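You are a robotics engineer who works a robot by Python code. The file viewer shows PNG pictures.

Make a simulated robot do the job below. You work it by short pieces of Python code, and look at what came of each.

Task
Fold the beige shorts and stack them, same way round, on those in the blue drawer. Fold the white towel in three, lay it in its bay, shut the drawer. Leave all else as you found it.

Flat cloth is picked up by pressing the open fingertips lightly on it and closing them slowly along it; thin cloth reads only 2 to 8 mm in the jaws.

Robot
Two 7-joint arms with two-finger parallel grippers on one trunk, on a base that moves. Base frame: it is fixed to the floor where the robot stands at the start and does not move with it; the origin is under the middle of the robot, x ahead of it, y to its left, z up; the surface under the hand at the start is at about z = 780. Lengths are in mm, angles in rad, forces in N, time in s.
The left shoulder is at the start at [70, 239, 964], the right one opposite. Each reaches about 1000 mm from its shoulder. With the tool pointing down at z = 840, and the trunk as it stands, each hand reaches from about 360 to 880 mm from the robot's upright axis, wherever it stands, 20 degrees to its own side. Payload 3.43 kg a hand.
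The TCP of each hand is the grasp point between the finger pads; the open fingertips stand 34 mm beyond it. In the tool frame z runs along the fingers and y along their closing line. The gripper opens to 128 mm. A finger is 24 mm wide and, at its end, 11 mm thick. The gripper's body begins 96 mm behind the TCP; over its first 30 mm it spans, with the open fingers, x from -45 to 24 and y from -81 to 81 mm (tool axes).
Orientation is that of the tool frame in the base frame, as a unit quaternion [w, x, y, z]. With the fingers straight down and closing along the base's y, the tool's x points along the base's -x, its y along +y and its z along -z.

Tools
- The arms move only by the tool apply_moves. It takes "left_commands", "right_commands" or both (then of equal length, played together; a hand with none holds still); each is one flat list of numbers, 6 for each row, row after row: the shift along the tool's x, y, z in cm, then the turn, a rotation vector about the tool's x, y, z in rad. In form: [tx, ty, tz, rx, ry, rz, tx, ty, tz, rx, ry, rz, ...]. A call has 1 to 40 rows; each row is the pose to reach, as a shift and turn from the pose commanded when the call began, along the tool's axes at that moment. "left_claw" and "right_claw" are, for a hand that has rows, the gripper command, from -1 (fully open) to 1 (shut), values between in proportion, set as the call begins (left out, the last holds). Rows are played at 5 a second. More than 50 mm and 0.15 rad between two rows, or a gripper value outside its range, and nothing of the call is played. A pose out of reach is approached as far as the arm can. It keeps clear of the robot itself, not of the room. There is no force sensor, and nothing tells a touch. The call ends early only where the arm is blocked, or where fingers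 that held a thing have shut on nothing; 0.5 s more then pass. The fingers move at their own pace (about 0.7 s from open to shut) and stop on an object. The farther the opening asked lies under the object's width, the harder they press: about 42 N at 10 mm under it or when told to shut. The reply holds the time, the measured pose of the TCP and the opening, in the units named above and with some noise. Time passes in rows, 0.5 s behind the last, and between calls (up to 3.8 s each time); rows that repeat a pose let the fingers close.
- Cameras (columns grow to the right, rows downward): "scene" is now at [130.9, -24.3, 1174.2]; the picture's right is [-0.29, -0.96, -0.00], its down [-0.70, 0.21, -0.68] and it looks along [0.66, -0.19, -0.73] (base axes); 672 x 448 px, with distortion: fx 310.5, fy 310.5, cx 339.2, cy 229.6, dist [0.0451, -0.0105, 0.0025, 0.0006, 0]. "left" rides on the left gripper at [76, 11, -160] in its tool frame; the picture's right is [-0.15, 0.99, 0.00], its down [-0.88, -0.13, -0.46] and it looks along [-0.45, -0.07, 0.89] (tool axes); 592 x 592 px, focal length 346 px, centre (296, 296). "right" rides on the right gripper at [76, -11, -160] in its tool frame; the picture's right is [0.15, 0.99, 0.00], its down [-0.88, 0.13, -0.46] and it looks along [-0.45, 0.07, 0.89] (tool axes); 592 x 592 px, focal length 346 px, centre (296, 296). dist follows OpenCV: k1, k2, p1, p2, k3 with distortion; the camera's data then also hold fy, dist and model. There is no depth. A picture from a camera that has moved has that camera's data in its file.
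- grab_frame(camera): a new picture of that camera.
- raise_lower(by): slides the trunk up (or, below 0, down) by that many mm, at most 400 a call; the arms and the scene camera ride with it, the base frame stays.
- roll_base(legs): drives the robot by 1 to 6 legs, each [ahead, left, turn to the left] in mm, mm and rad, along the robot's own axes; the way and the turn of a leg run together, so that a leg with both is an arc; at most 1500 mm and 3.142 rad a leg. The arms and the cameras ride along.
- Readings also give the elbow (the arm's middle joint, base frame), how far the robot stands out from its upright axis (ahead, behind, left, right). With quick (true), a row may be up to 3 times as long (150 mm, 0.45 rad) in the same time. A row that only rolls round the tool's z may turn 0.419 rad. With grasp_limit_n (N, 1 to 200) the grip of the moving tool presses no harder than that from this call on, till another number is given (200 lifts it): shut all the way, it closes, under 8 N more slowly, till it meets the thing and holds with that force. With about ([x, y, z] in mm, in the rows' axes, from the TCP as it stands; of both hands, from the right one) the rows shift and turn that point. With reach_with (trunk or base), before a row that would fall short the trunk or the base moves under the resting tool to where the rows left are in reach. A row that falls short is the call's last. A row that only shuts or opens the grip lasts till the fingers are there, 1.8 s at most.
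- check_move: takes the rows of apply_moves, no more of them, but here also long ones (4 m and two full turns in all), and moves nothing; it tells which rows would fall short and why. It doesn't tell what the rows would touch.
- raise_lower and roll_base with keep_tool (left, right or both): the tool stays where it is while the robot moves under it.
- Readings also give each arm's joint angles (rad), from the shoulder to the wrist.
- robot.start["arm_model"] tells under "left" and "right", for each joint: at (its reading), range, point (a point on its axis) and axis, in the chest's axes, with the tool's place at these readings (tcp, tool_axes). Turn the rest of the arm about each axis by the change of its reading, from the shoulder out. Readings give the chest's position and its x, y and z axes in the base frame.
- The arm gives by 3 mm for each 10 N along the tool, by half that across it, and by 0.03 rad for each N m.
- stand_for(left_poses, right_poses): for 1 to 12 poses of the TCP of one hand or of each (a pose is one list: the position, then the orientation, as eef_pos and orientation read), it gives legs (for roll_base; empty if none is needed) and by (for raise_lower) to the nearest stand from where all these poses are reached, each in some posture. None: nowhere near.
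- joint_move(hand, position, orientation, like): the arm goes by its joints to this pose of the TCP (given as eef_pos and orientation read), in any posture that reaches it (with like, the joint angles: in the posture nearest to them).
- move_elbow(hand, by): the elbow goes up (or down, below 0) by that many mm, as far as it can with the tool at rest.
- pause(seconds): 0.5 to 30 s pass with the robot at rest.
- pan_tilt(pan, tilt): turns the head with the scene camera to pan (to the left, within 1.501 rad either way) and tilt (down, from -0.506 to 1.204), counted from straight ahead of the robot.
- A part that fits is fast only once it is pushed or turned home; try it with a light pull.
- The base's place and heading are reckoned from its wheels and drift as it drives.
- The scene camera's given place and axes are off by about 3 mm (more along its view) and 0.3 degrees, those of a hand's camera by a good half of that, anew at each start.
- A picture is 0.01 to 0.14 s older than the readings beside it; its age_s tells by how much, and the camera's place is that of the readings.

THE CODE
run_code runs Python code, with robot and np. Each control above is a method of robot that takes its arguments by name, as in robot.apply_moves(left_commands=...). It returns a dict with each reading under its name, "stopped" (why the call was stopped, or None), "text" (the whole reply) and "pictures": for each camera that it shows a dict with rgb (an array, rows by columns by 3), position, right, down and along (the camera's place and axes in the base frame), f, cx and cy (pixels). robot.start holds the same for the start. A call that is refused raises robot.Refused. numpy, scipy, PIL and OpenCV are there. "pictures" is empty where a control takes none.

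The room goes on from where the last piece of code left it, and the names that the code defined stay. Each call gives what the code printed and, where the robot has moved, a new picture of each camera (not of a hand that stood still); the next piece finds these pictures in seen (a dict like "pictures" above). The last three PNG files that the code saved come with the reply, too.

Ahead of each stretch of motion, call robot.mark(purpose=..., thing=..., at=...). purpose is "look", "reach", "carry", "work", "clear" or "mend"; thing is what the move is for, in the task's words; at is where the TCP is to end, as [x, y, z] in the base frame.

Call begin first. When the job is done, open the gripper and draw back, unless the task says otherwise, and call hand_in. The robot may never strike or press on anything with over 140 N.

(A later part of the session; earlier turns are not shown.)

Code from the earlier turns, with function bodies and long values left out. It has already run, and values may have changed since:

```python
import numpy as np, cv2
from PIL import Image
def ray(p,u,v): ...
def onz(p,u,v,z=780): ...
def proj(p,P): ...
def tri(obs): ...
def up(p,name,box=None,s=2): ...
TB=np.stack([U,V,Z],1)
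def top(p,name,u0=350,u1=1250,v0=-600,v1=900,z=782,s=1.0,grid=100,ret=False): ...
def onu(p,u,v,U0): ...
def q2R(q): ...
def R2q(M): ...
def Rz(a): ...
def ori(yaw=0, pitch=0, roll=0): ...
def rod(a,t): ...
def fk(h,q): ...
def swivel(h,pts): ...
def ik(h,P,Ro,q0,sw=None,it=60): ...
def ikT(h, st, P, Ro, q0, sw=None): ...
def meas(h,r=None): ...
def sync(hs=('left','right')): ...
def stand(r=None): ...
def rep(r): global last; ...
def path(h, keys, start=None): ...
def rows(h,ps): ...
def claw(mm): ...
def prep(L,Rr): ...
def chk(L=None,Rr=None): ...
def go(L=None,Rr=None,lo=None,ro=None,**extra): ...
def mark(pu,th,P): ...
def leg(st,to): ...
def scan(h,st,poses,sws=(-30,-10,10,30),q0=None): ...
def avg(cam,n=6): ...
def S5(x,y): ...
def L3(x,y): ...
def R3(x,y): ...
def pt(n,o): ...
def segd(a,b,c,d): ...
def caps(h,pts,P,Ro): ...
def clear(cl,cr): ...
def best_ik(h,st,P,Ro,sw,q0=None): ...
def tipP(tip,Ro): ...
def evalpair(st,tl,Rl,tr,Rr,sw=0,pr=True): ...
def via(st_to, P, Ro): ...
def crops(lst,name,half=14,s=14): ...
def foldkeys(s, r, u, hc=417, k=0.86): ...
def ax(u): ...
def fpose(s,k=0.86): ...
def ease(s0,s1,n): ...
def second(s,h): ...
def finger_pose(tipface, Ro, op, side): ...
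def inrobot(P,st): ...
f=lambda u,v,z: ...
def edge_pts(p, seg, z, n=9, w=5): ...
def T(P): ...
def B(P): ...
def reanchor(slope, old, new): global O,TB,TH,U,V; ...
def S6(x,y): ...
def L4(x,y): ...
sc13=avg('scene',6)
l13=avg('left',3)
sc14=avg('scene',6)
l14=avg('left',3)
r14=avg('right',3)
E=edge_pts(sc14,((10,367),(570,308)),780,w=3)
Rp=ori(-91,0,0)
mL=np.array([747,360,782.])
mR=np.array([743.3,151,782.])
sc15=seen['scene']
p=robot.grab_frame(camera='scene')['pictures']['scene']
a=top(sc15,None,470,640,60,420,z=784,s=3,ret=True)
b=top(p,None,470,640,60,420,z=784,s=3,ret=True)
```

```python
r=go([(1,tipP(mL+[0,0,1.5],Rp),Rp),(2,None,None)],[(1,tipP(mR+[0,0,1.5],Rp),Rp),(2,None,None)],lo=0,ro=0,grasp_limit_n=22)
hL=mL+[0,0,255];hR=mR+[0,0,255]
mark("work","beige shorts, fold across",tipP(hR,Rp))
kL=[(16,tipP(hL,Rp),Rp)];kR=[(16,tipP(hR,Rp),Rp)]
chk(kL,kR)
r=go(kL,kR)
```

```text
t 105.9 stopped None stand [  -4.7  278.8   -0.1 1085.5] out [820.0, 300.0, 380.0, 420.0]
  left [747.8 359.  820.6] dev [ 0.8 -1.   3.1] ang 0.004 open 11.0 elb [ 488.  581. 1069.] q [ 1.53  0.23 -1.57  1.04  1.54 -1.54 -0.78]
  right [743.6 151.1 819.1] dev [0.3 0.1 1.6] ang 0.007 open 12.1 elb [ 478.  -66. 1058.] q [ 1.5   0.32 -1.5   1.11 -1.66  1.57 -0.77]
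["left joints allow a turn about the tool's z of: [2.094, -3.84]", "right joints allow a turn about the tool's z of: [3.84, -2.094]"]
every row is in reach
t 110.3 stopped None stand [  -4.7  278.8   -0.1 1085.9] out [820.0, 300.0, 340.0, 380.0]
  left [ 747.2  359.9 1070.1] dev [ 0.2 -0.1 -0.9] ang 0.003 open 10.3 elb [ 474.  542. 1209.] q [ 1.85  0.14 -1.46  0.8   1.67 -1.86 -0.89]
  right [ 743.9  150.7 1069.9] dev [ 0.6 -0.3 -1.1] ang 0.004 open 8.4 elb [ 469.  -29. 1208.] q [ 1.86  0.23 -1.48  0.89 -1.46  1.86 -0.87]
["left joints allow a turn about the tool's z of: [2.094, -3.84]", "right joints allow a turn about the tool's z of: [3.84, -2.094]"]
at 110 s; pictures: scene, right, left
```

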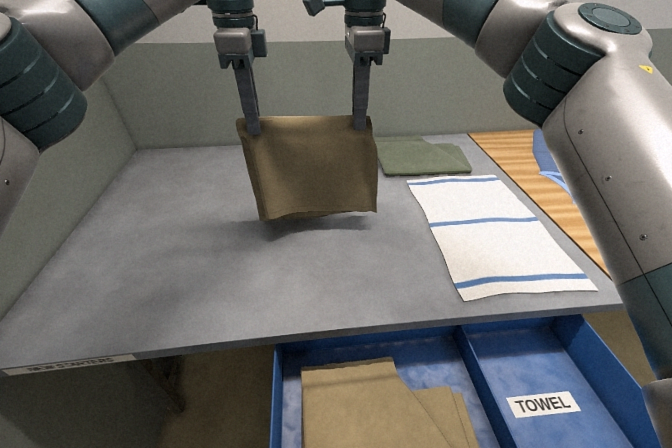

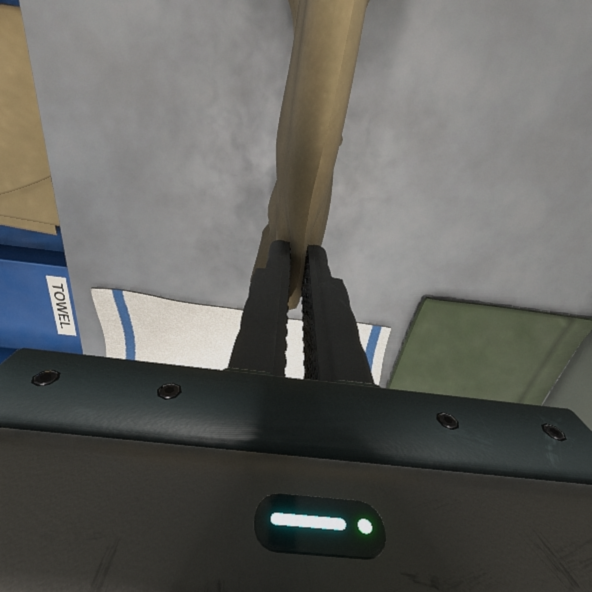

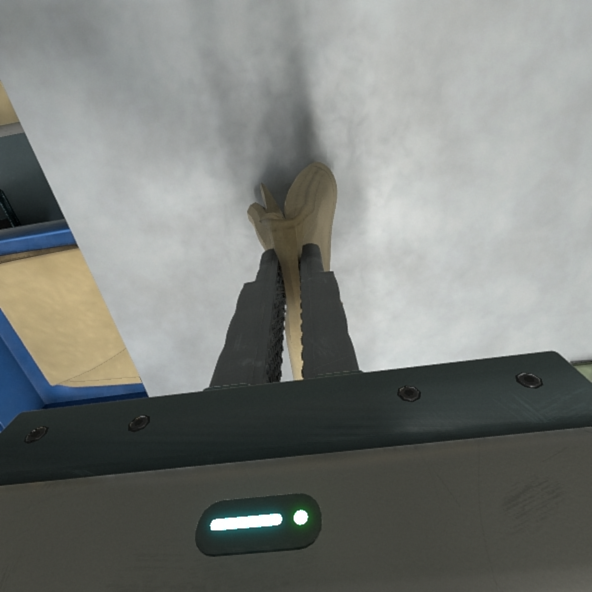

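```python
def onu(p,u,v,U0):
    r=ray(p,u,v)@TB;o=T(p['position']);return o+r*(U0-o[0])/r[0]
sc16=avg('scene',6);l16=avg('left',3);r16=avg('right',3)
up(sc16,'a.png',(215,95,400,245),7)
up(l16,'b.png',(220,140,370,290),6)
for uv in [(236,119),(372,115),(260,220),(377,211),(320,213),(300,117)]: print(uv,onu(sc16,*uv,735).round())
pt('waist L',[(sc16,302,366),(l13,393,192)])
print(T(onz(sc16,302,366,669)),T(onz(sc16,393,357,667)),T(onz(sc13,277,229,669)),T(onz(sc13,338,224,667)))
print(stand())
```

```text
(236, 119) [ 735.  390. 1067.]
(372, 115) [ 735.  127. 1063.]
(260, 220) [735. 387. 817.]
(377, 211) [735.  96. 817.]
(320, 213) [735. 240. 825.]
(300, 117) [ 735.  269. 1066.]
waist L [423.  307.5 685.3] [array([-1.3,  2.2]), array([3.6, 2.3])]
[434.796 305.896 669.   ] [431.697 115.869 667.   ] [429.159 308.724 669.   ] [428.474 120.47  667.   ]
(np.float64(-4.702410377322456), np.float64(278.83675977988355), np.float64(-0.14337041766657568), 1085.9)
at 113 s; pictures: a.png, b.png
```

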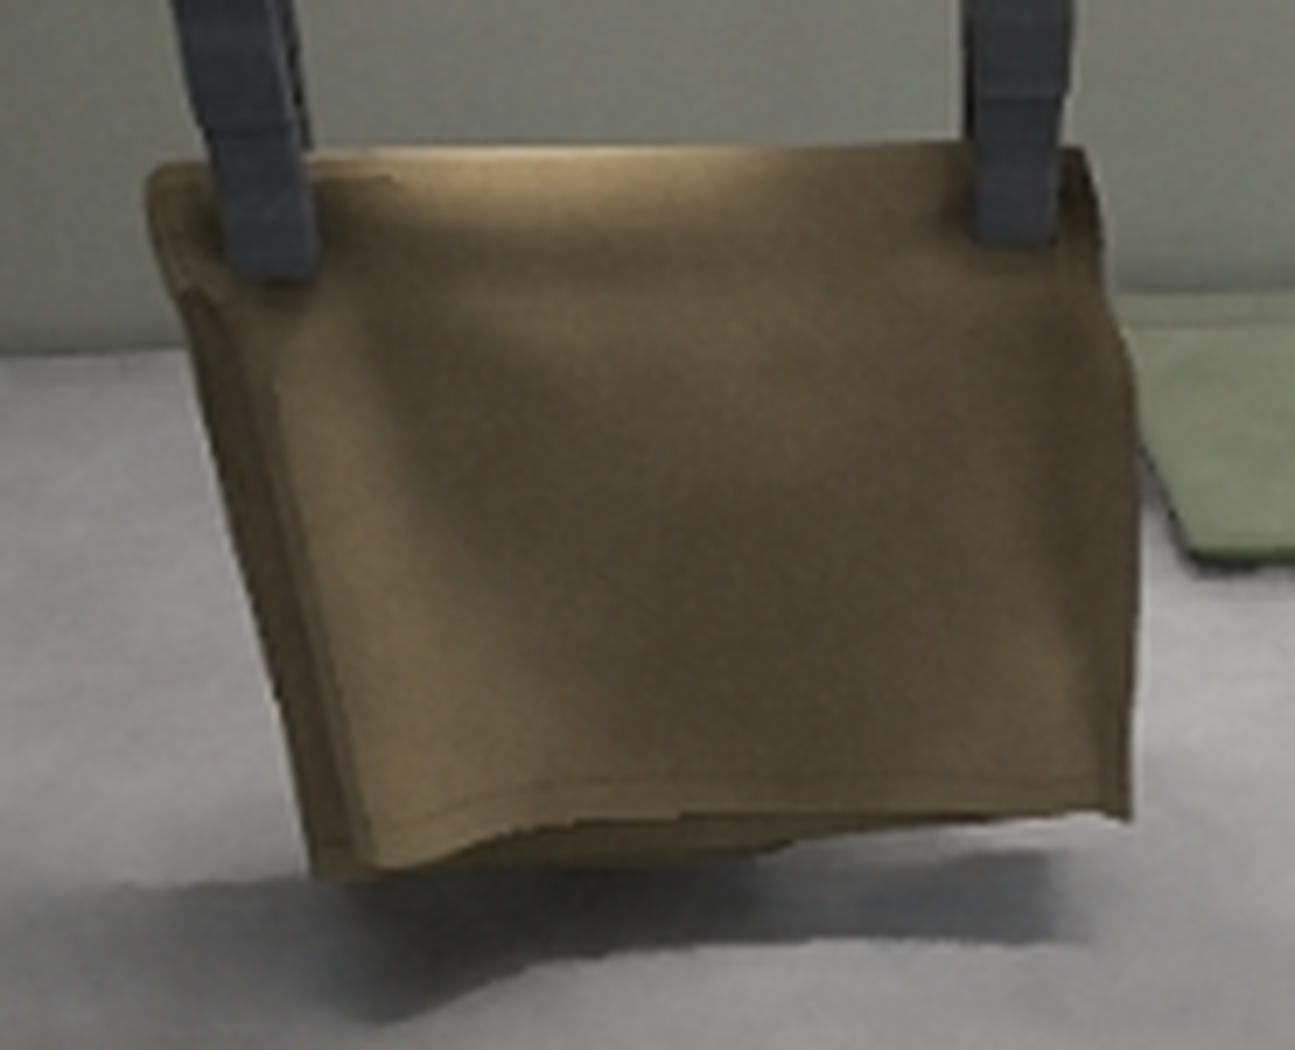

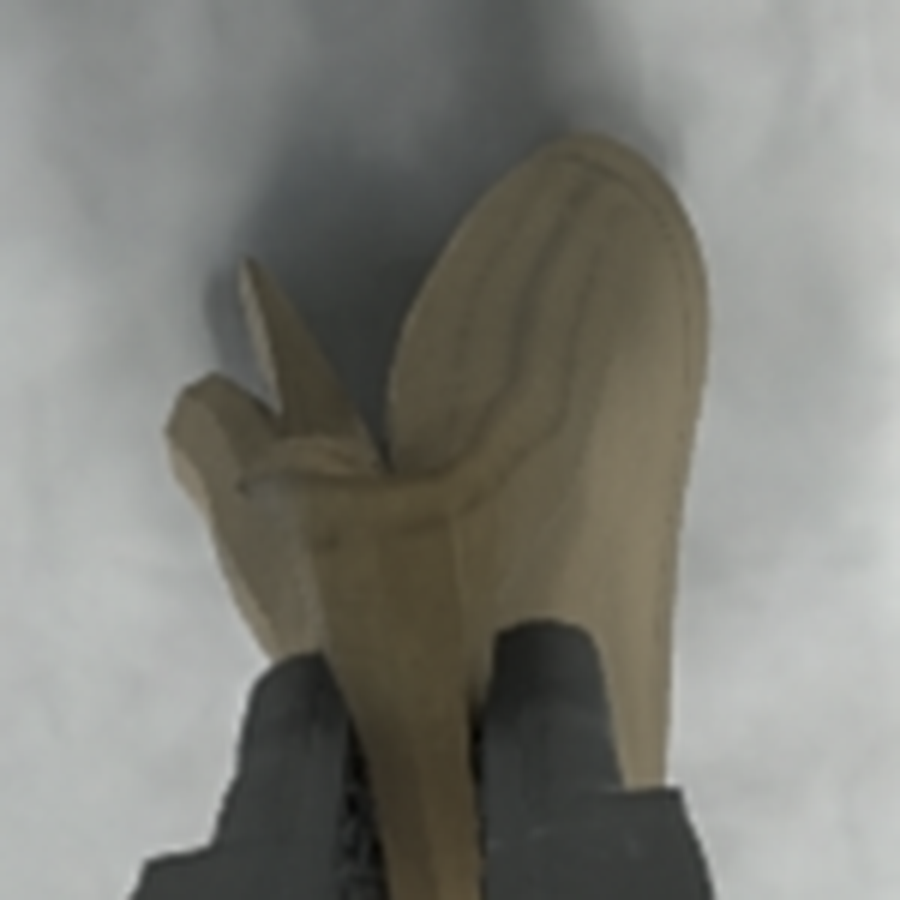

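```python
s=stand();ST4=(s[0]-352,s[1]-86,s[2]+0.6)
mark("carry","beige shorts onto the stack",(395,64,1070))
lg=leg(s,ST4);print(lg)
r=robot.roll_base(legs=[lg]);last=r;sync();rep(r)
```

```text
[-352.2, -85.0, 0.0105]
t 115.5 stopped None stand [-365.   194.7    0.6 1085.9] out [820.0, 300.0, 340.0, 380.0]
  left [ 392.6  284.5 1068.6] dev [0. 0. 0.] ang 0.000 open 10.3 elb [ 115.  461. 1209.] q [ 1.85  0.13 -1.47  0.79  1.67 -1.86 -0.9 ]
  right [ 390.9   74.9 1068. ] dev [0. 0. 0.] ang 0.000 open 8.4 elb [ 115. -106. 1208.] q [ 1.85  0.22 -1.48  0.88 -1.46  1.86 -0.87]
at 116 s; pictures: scene, right, left
```

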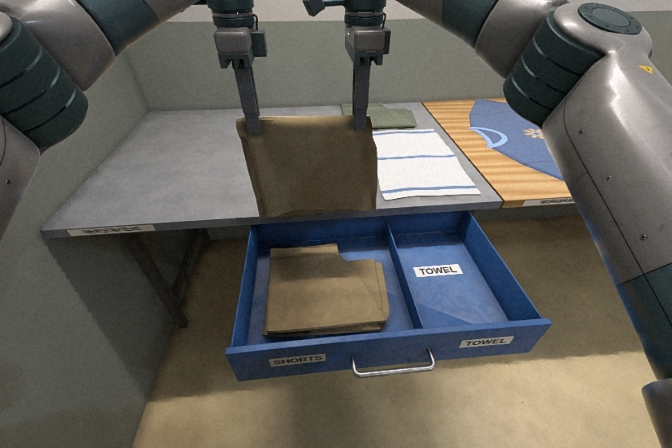

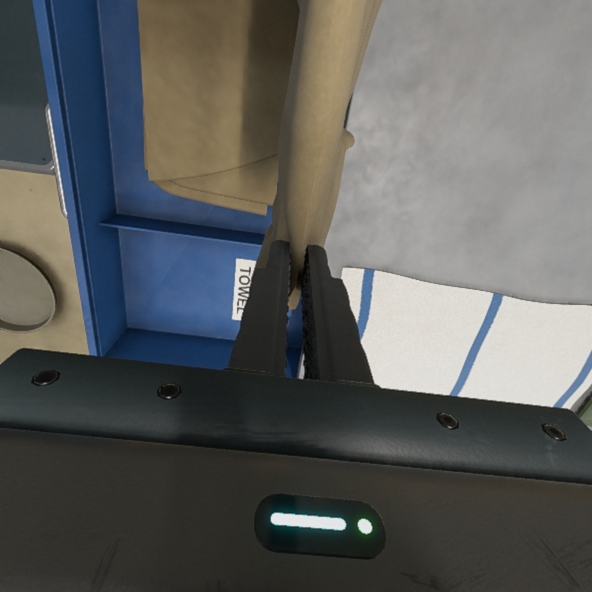

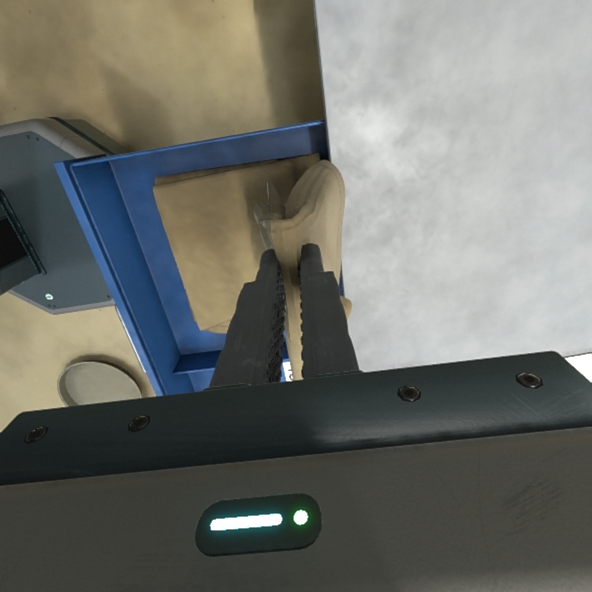

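```python
sc17=avg('scene',5);l17=avg('left',3);r17=avg('right',3)
E=edge_pts(l17,((315,10),(327,130)),780);print('edge L',E.mean(0),np.polyfit(E[:,1],E[:,0],1))
E=edge_pts(sc17,((50,229),(250,216)),780,w=3);E2=edge_pts(sc17,((385,209),(495,202)),780,w=3);E=np.vstack([E,E2]);print('edge S',np.polyfit(E[:,1],E[:,0],1))
pt('front left',[(l17,155,186),(sc17,266,333)]);pt('front right',[(r17,150,179),(sc17,386,321)]);pt('waist left',[(l17,319,155),(sc17,270,248)])
pt('drawer TL',[(l17,55,163),(sc17,225,352)])
print([T(onz(sc17,*uv,750)).round(1) for uv in [(225,352),(551,322)]])
top(sc17,'a.png',50,600,-350,450,z=667,s=1.8,grid=50)
top(l17,'b.png',50,520,-50,450,z=667,s=2,grid=50)
print('waist bulge',T(onz(l17,344,190,815)),T(onz(l17,352,305,815)),T(onz(r17,354,142,815)))
```

```text
edge L [437.143 400.014 780.   ] [  0.004 435.56 ]
edge S [  0.009 438.107]
front left [165.5 302.9 663.1] [array([-1.2, -1.9]), array([ 1.5, -0.5])]
front right [163.3  32.6 664.1] [array([-0.1,  0.8]), array([-0.5,  0.1])]
waist left [427.6 308.3 672.2] [array([-0.7, -1.6]), array([ 0.8, -0.3])]
drawer TL [ 83.  359.2 750.3] [array([-1.5, -1.8]), array([ 1.4, -0.4])]
[array([ 82.7, 361.8, 750. ]), array([  77.2, -271.5,  750. ])]
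waist bulge [445.847 277.46  815.   ] [442.583 123.619 815.   ] [443.875 136.339 815.   ]
at 121 s; pictures: a.png, b.png
```

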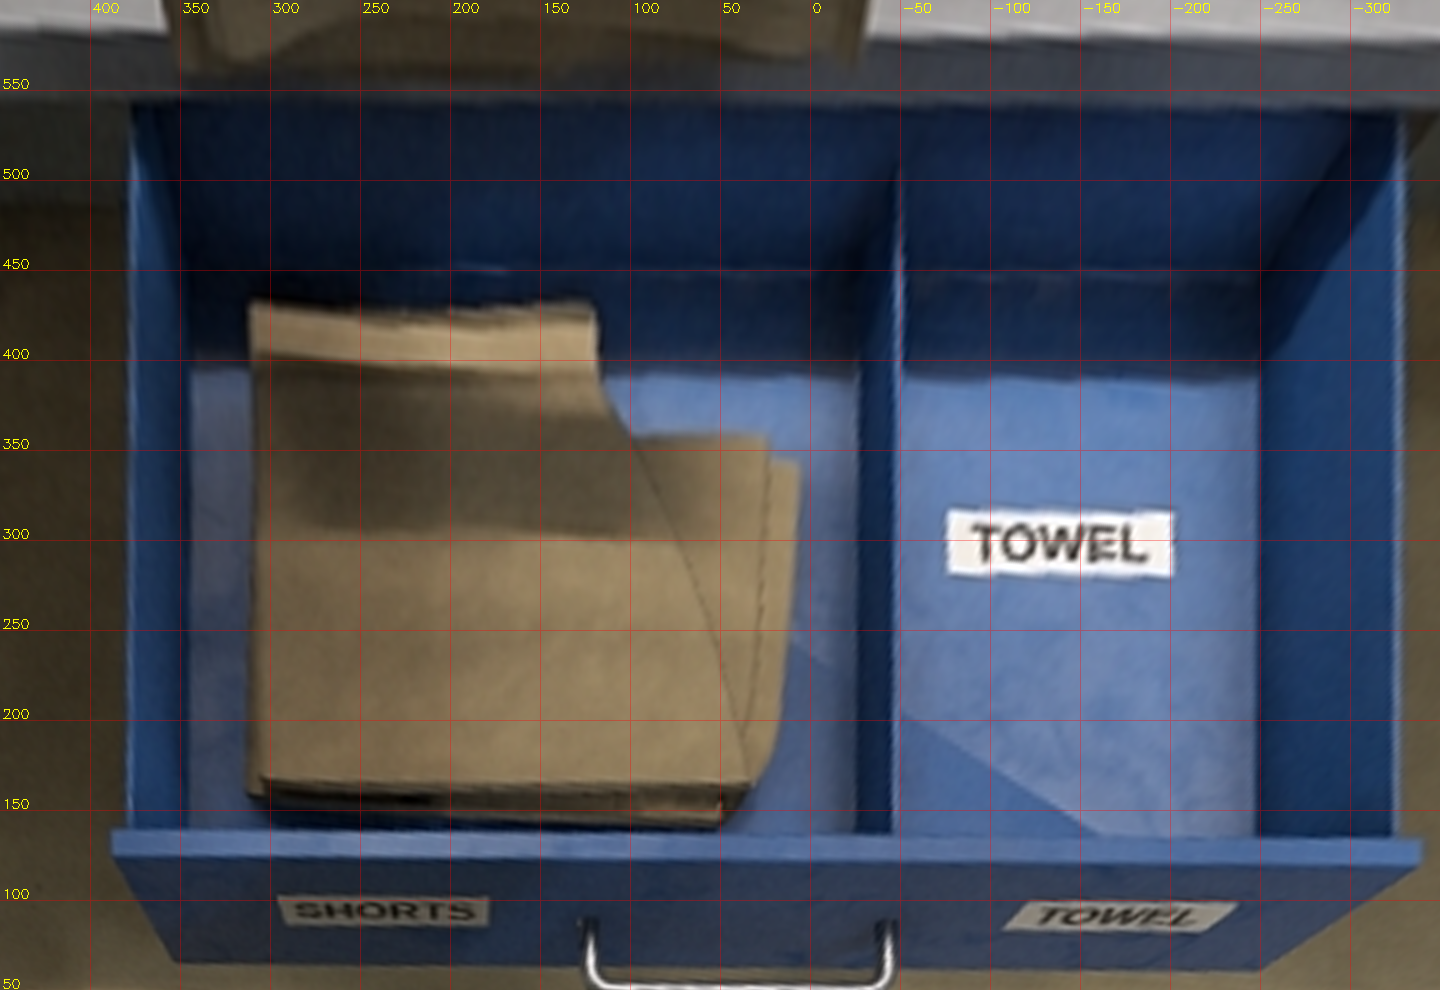

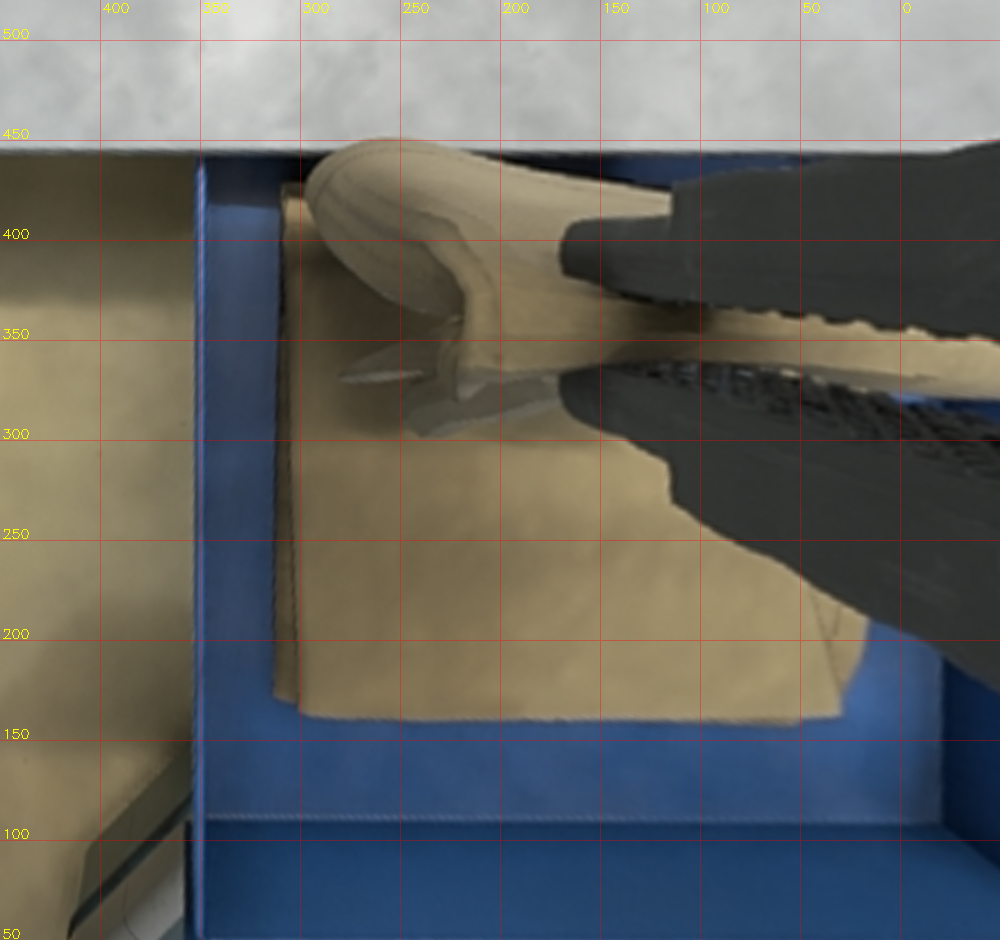

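```python
Rq=ori(-90.3,0,0)
vL,vR=275.5,66.0
def both(keys):
    return [(n,tipP((u+0.5,vL,z),Ro),Ro) for n,u,z,Ro in keys],[(n,tipP((u-0.5,vR,z),Ro),Ro) for n,u,z,Ro in keys]
kL,kR=both([(5,373,1000,Rq),(5,375,945,Rq),(6,400,895,Rq)])
mark("carry","beige shorts onto the stack",kR[-1][1])
r=go(kL,kR)
```

```text
t 124.4 stopped None stand [-365.   194.6    0.6 1086.8] out [830.0, 300.0, 360.0, 410.0]
  left [398.6 274.8 930.3] dev [-1.9 -0.7  1.3] ang 0.004 open 10.1 elb [ 129.  482. 1128.] q [ 1.66  0.18 -1.49  0.95  1.59 -1.7  -0.82]
  right [397.7  66.  929.9] dev [-1.8 -0.   0.9] ang 0.003 open 8.4 elb [ 124. -139. 1140.] q [ 1.7   0.3  -1.58  1.04 -1.48  1.65 -0.81]
["left joints allow a turn about the tool's z of: [2.094, -3.84]", "right joints allow a turn about the tool's z of: [3.84, -2.094]"]
at 125 s; pictures: scene, right, left
```

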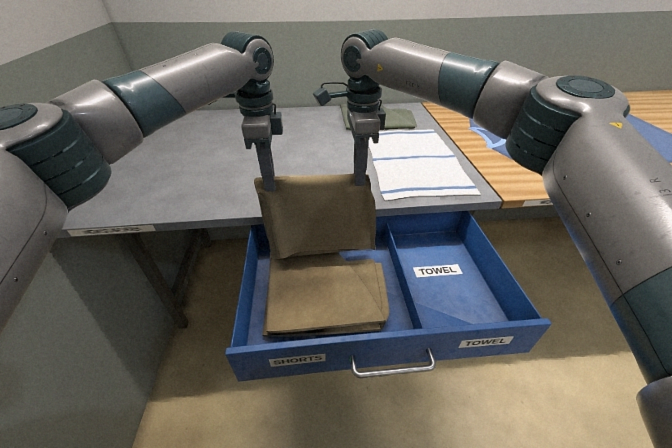

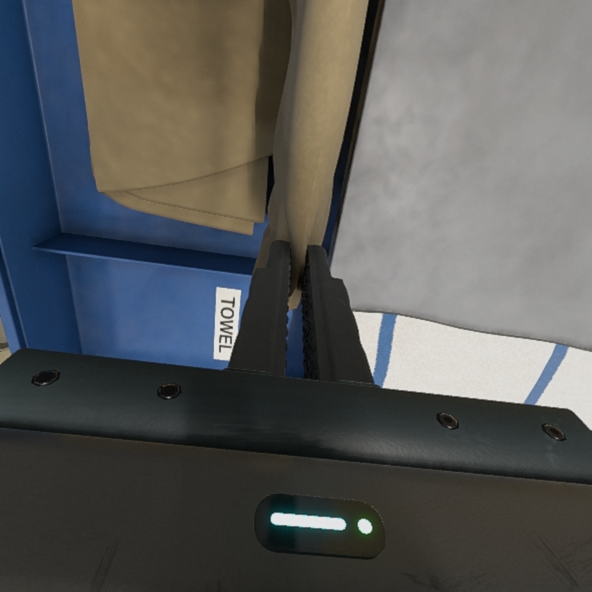

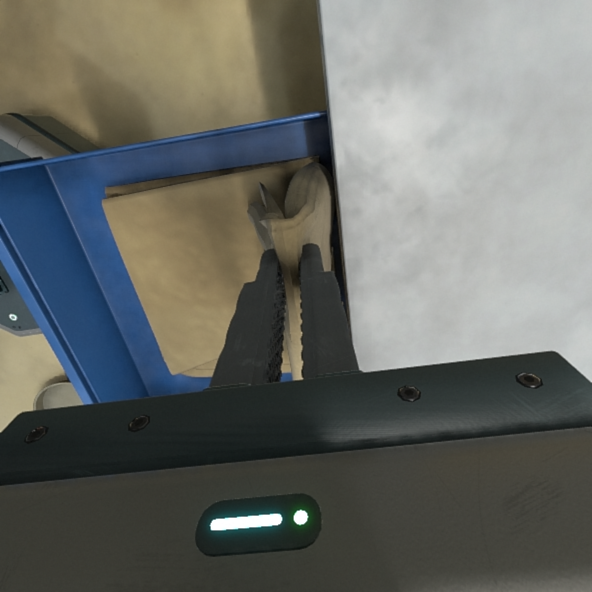

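```python
sc18=avg('scene',6);l18=avg('left',3)
up(sc18,'a.png',(240,160,410,290),7)
up(l18,'b.png',(220,130,370,280),6)
pt('hem corner L',[(l18,261,181),(sc18,271,257)])
for uv in [(271,257),(282,259),(320,252),(374,249)]: print(uv,onu(sc18,*uv,385).round(),onu(sc18,*uv,400).round())
print(T(onz(l18,261,181,680)),T(onz(l18,250,205,680)),T(onz(l18,332,185,675)))
```

```text
hem corner L [362.8 298.8 702.2] [array([-0.7, -1.4]), array([ 0.6, -0.2])]
(271, 257) [385. 305. 679.] [400. 308. 663.]
(282, 259) [385. 276. 667.] [400. 278. 652.]
(320, 252) [385. 170. 683.] [400. 169. 667.]
(374, 249) [385.  16. 677.] [400.  12. 662.]
[360.548 294.208 680.   ] [342.366 269.67  680.   ] [440.248 276.486 675.   ]
at 125 s; pictures: a.png, b.png
```

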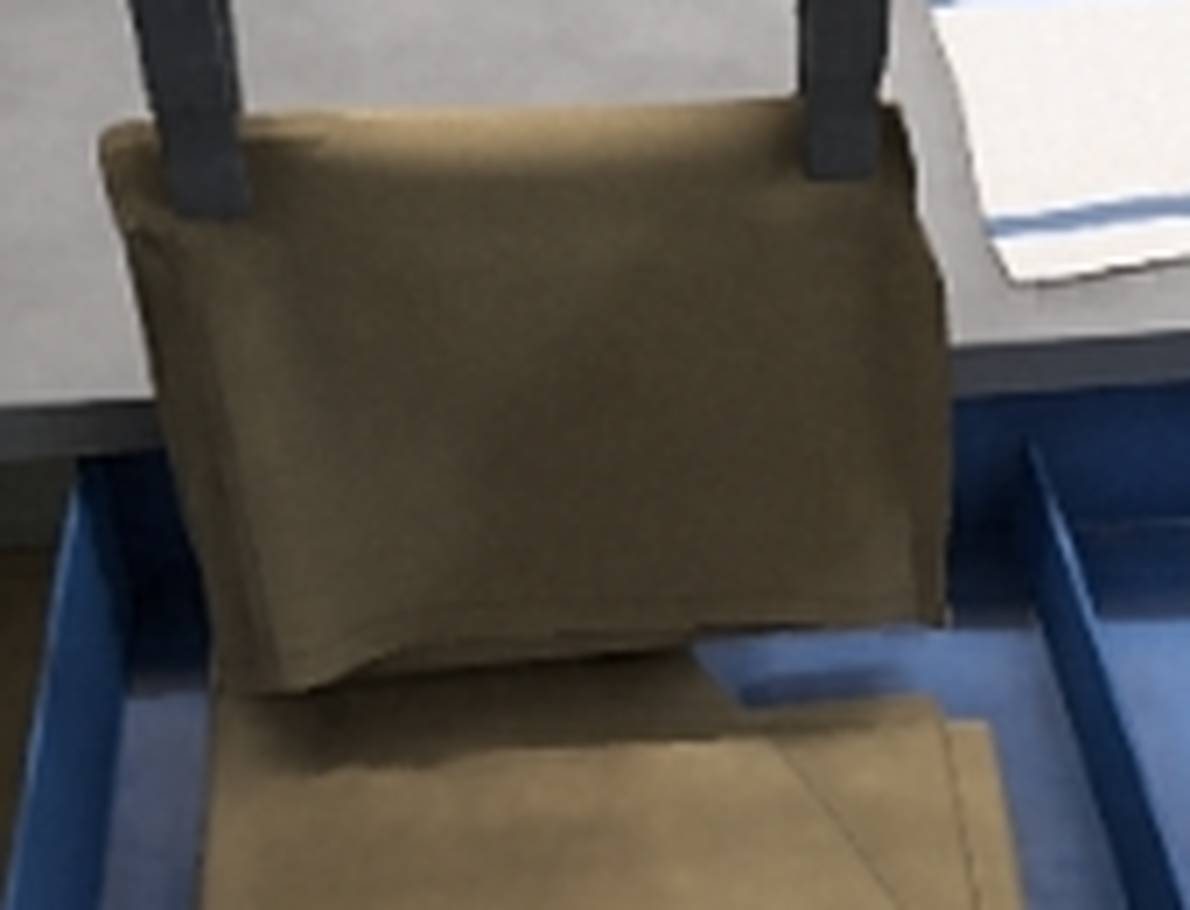

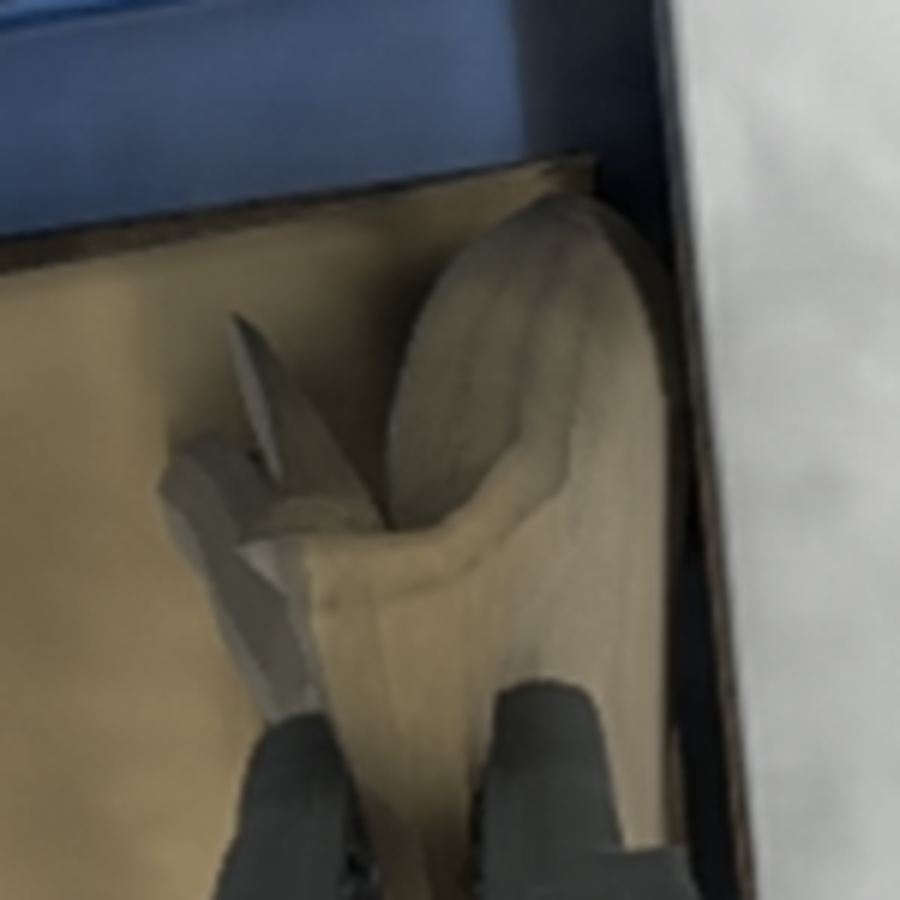

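```python
Rt=lambda a: ori(-90.3,0,-a)
print(Rt(20)[:,2])
kL,kR=both([(4,418,880,Rt(14)),(2,411,866,Rt(16)),(3,368,851,Rt(18)),(3,326,814,Rt(20)),(3,276,764,Rt(22)),(3,226,716,Rt(22)),(4,190,690,Rt(22))])
mark("carry","beige shorts onto the stack",kR[-1][1])
chk(kL,kR)
r=go(kL,kR)
```

```text
[ 0.342 -0.002 -0.94 ]
every row is in reach
t 130.1 stopped None stand [-365.   194.6    0.6 1086.3] out [570.0, 300.0, 480.0, 540.0]
  left [175.9 275.7 722.3] dev [-1.8  0.1  0.8] ang 0.001 open 8.8 elb [ 86. 610. 999.] q [ 1.36  0.49 -1.76  2.13  0.87 -1.48  0.14]
  right [175.3  66.3 722.5] dev [-1.4  0.2  1. ] ang 0.003 open 8.1 elb [  73. -262. 1021.] q [ 1.41  0.61 -1.83  2.19 -2.27  1.41  0.14]
["left joints allow a turn about the tool's z of: [3.665, -3.491]", "right joints allow a turn about the tool's z of: [3.491, -3.665]"]
at 130 s; pictures: scene, right, left
```

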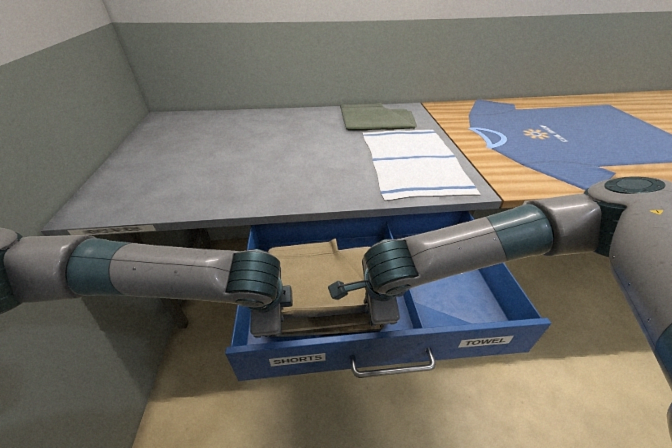

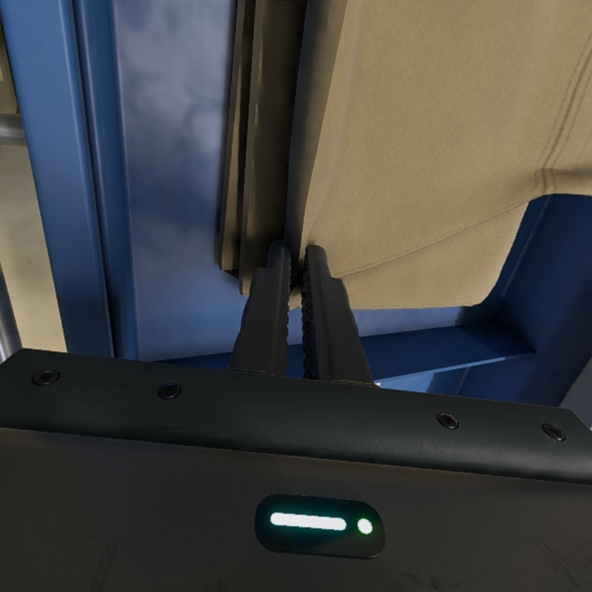

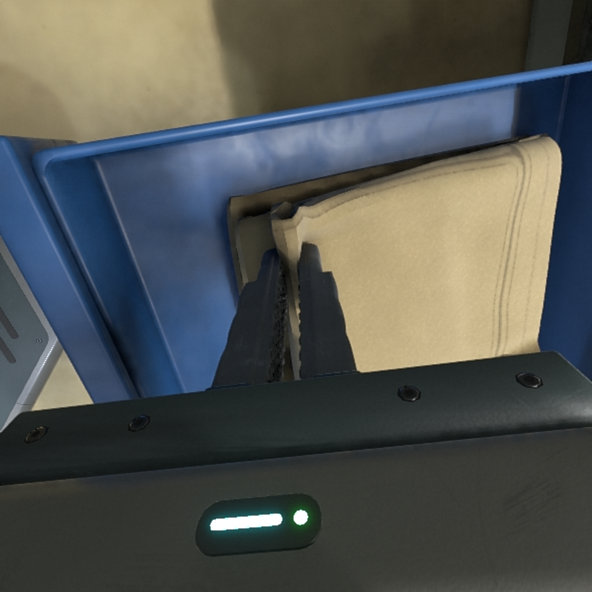

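```python
l19=avg('left',3);r19=avg('right',3)
top(l19,'a.png',100,480,150,380,z=680,s=3,grid=25)
top(r19,'b.png',100,480,-60,230,z=675,s=3,grid=25)
up(l19,'c.png',(215,120,575,300),4)
```

```text
at 130 s; pictures: a.png, b.png, c.png
```

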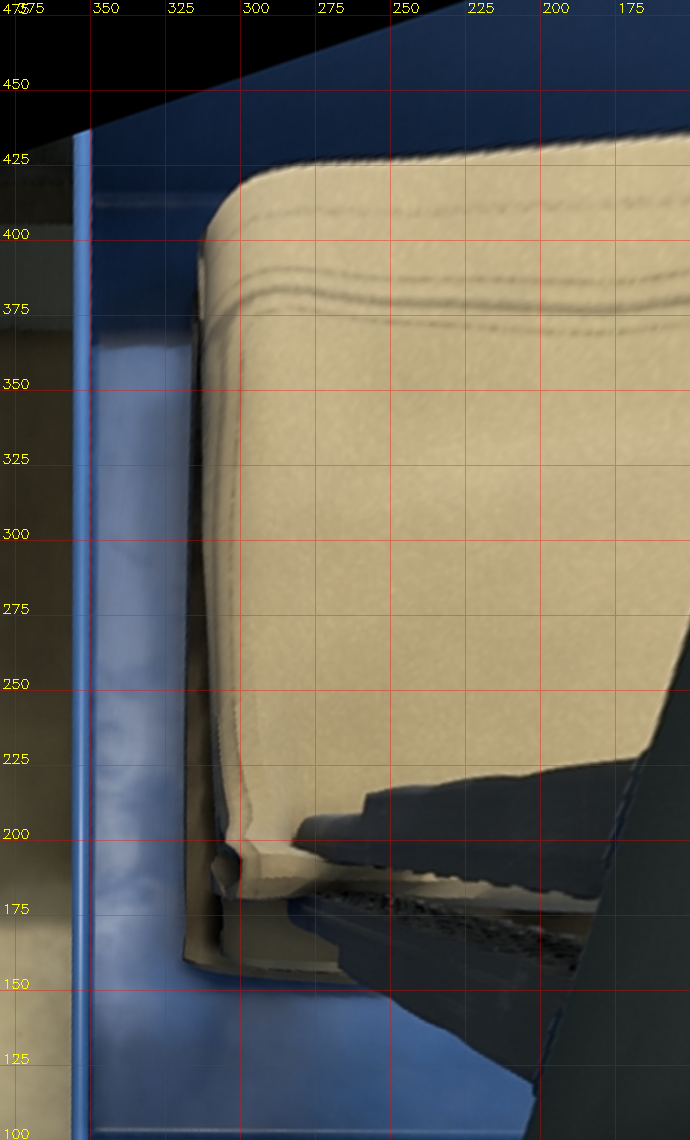

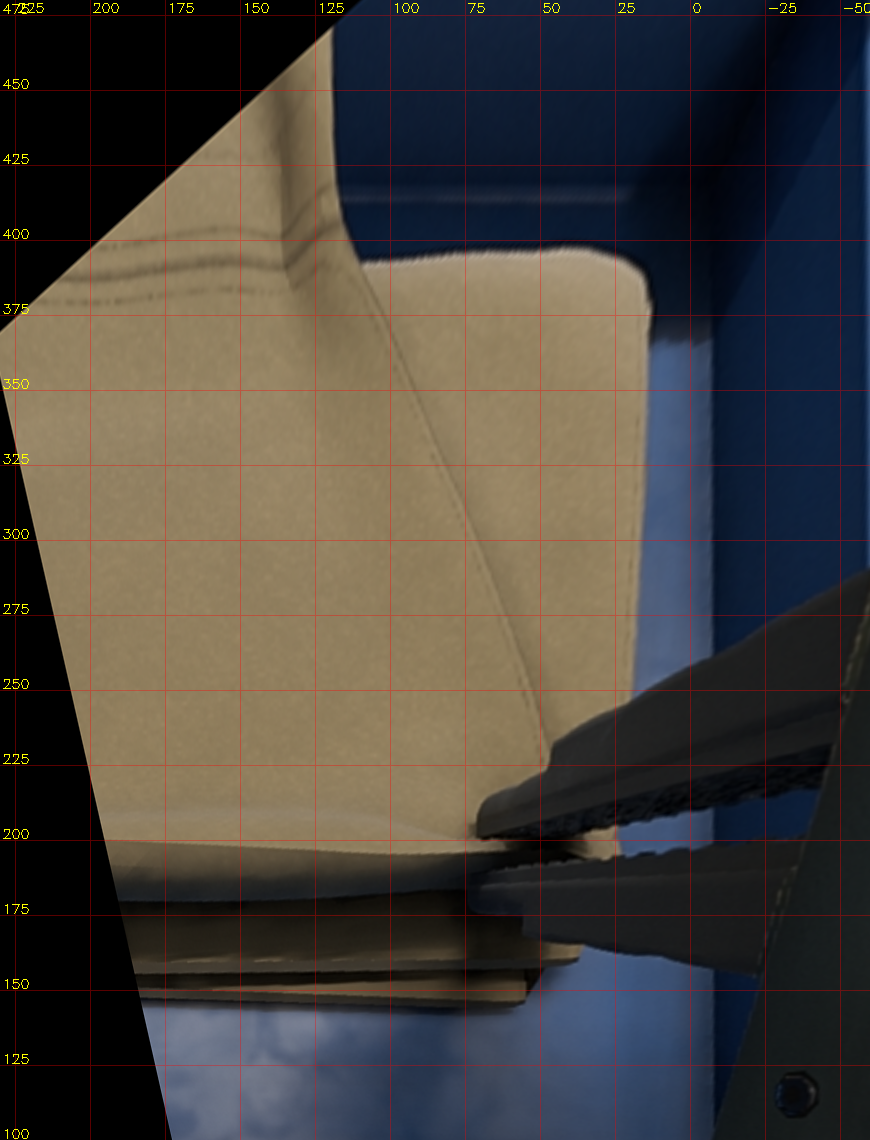

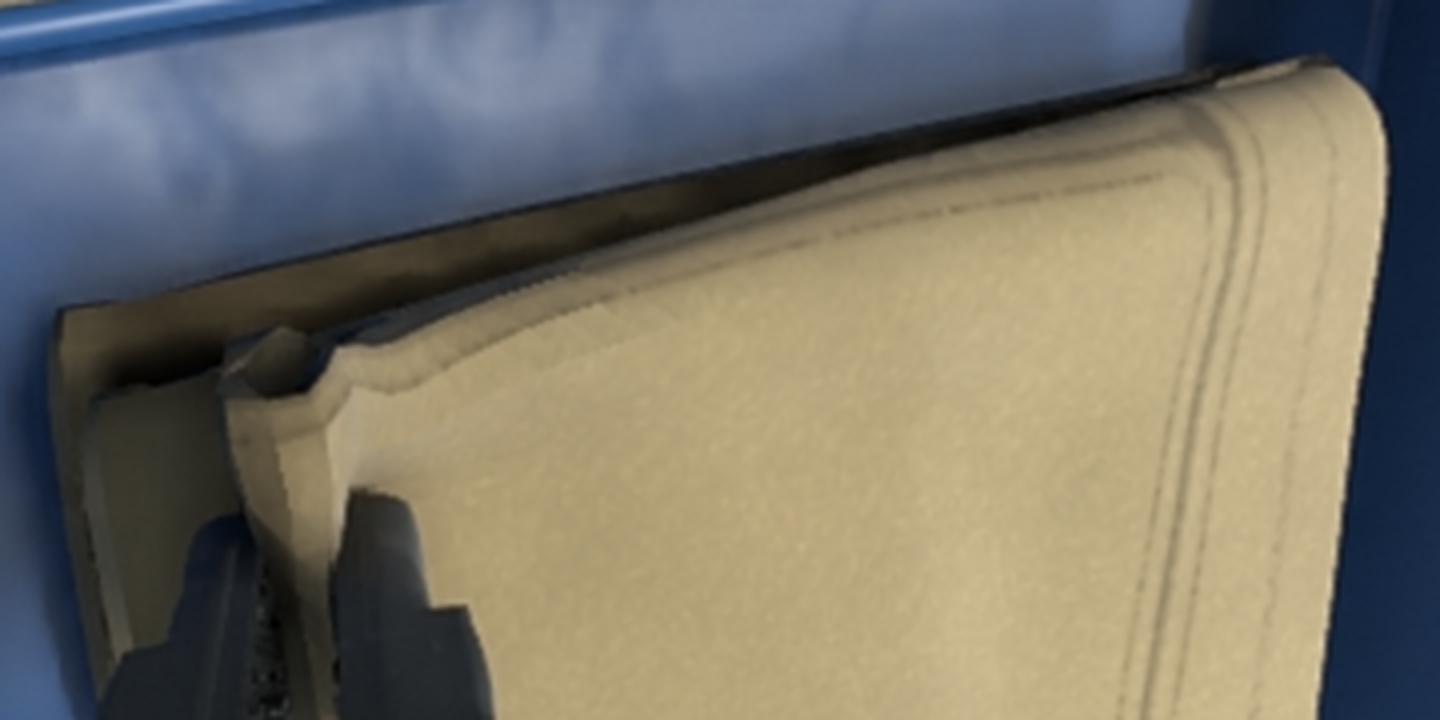

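```python
sc19=avg('scene',8)
up(sc19,'a.png',(260,225,400,300),10)
im=np.array(r19['rgb']).astype(float);im=np.clip((im/255)**0.8*300,0,255);q=dict(r19);q['rgb']=im
up(q,'b.png',(400,150,592,340),7)
pt('waist corner',[(r19,552,194),(sc19,338,250)])
pt('hem/waist crossing',[(r19,527,203),(sc19,340,252)])
```

```text
waist corner [360.  121.7 709.9] [array([-0. ,  0.1]), array([-0., -0.])]
hem/waist crossing [374.2 112.5 686.7] [array([ 1.5, -2.7]), array([ 0.8, -0. ])]
at 130 s; pictures: a.png, b.png
```

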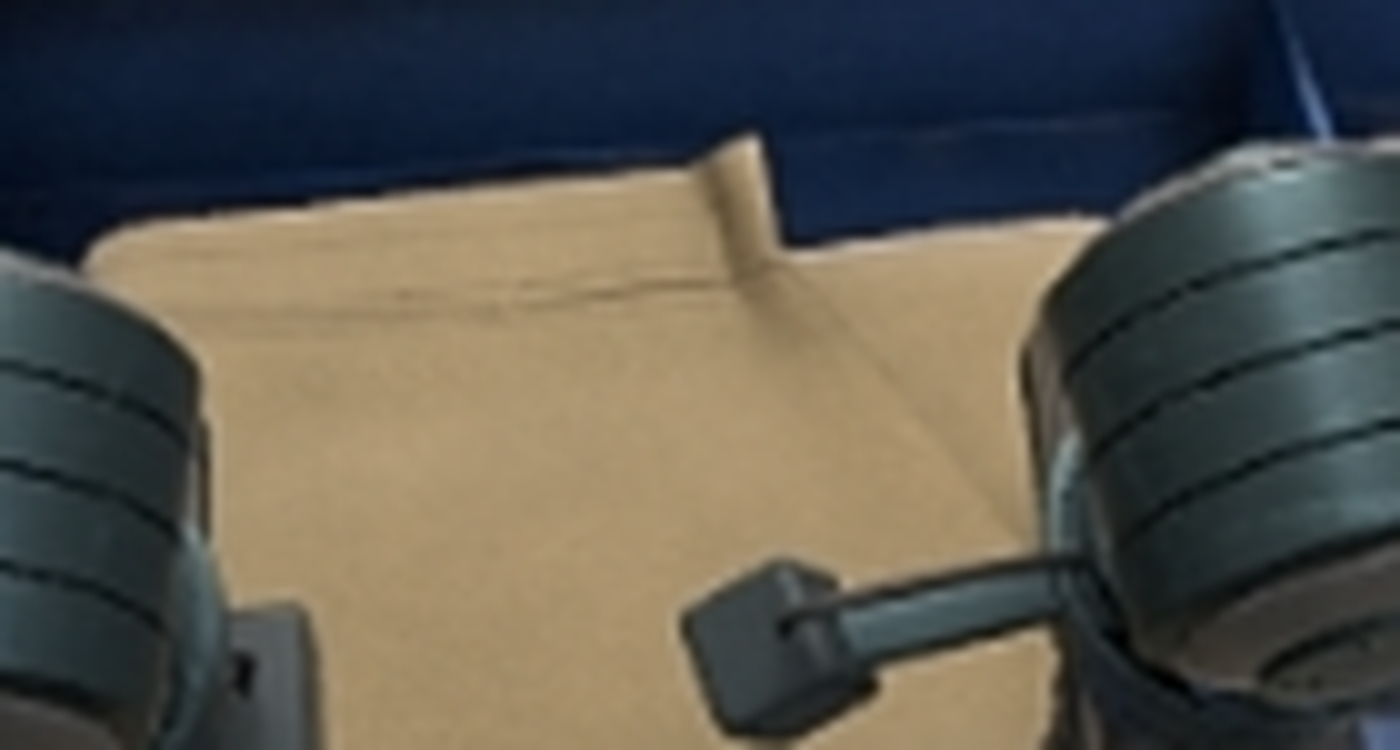

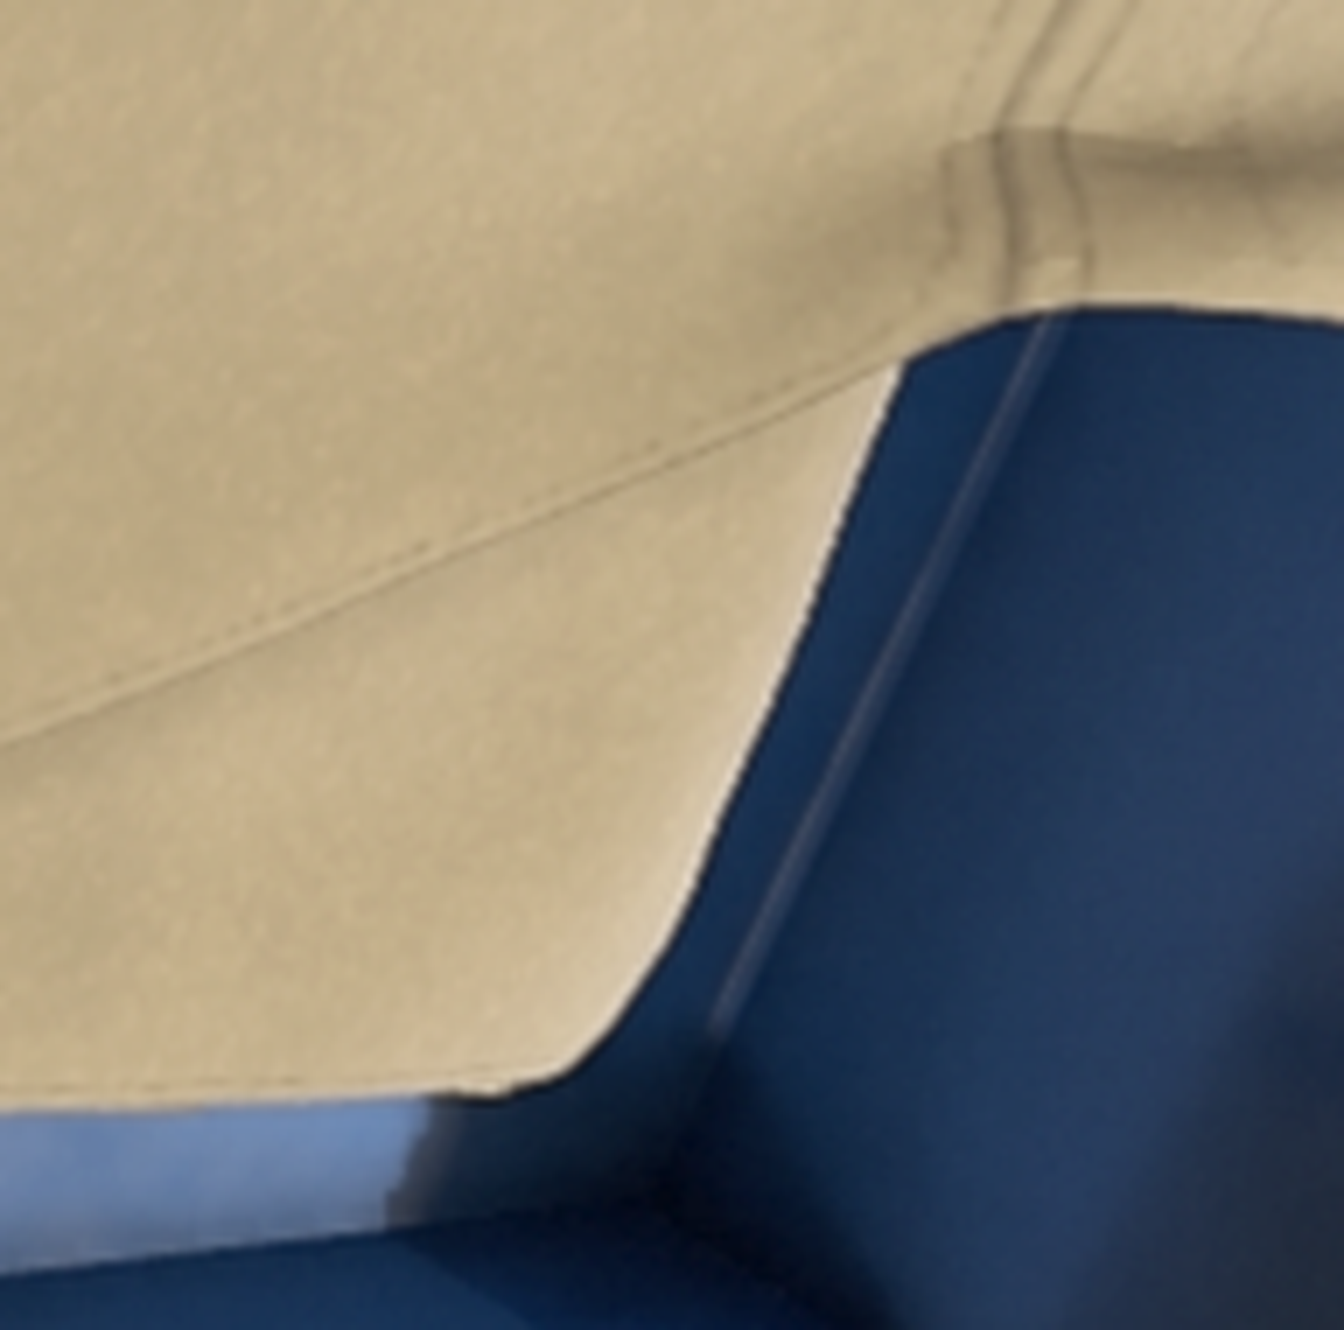

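```python
kL,kR=both([(5,175,688,Rt(20))])
mark("carry","beige shorts onto the stack",kR[-1][1])
r=go(kL,kR)
r20=avg('right',3);l20=avg('left',3);sc20=avg('scene',6)
a=top(r19,None,300,480,-30,230,z=675,s=3,ret=True);b=top(r20,None,300,480,-30,230,z=675,s=3,ret=True)
Image.fromarray(np.hstack([a,b])).save('a.png')
up(sc20,'b.png',(260,225,400,300),10)
```

```text
t 131.4 stopped None stand [-365.   194.6    0.6 1086.3] out [560.0, 300.0, 480.0, 540.0]
  left [162.1 275.4 721.2] dev [-1.7 -0.2  1.3] ang 0.006 open 9.0 elb [ 86. 610. 997.] q [ 1.36  0.49 -1.75  2.15  0.9  -1.49  0.15]
  right [160.9  65.6 721.1] dev [-2.  -0.5  1.2] ang 0.008 open 8.1 elb [  71. -265. 1019.] q [ 1.41  0.62 -1.82  2.22 -2.25  1.41  0.14]
["left joints allow a turn about the tool's z of: [3.665, -3.316]", "right joints allow a turn about the tool's z of: [3.491, -3.665]"]
at 132 s; pictures: scene, right, left, a.png, b.png
```

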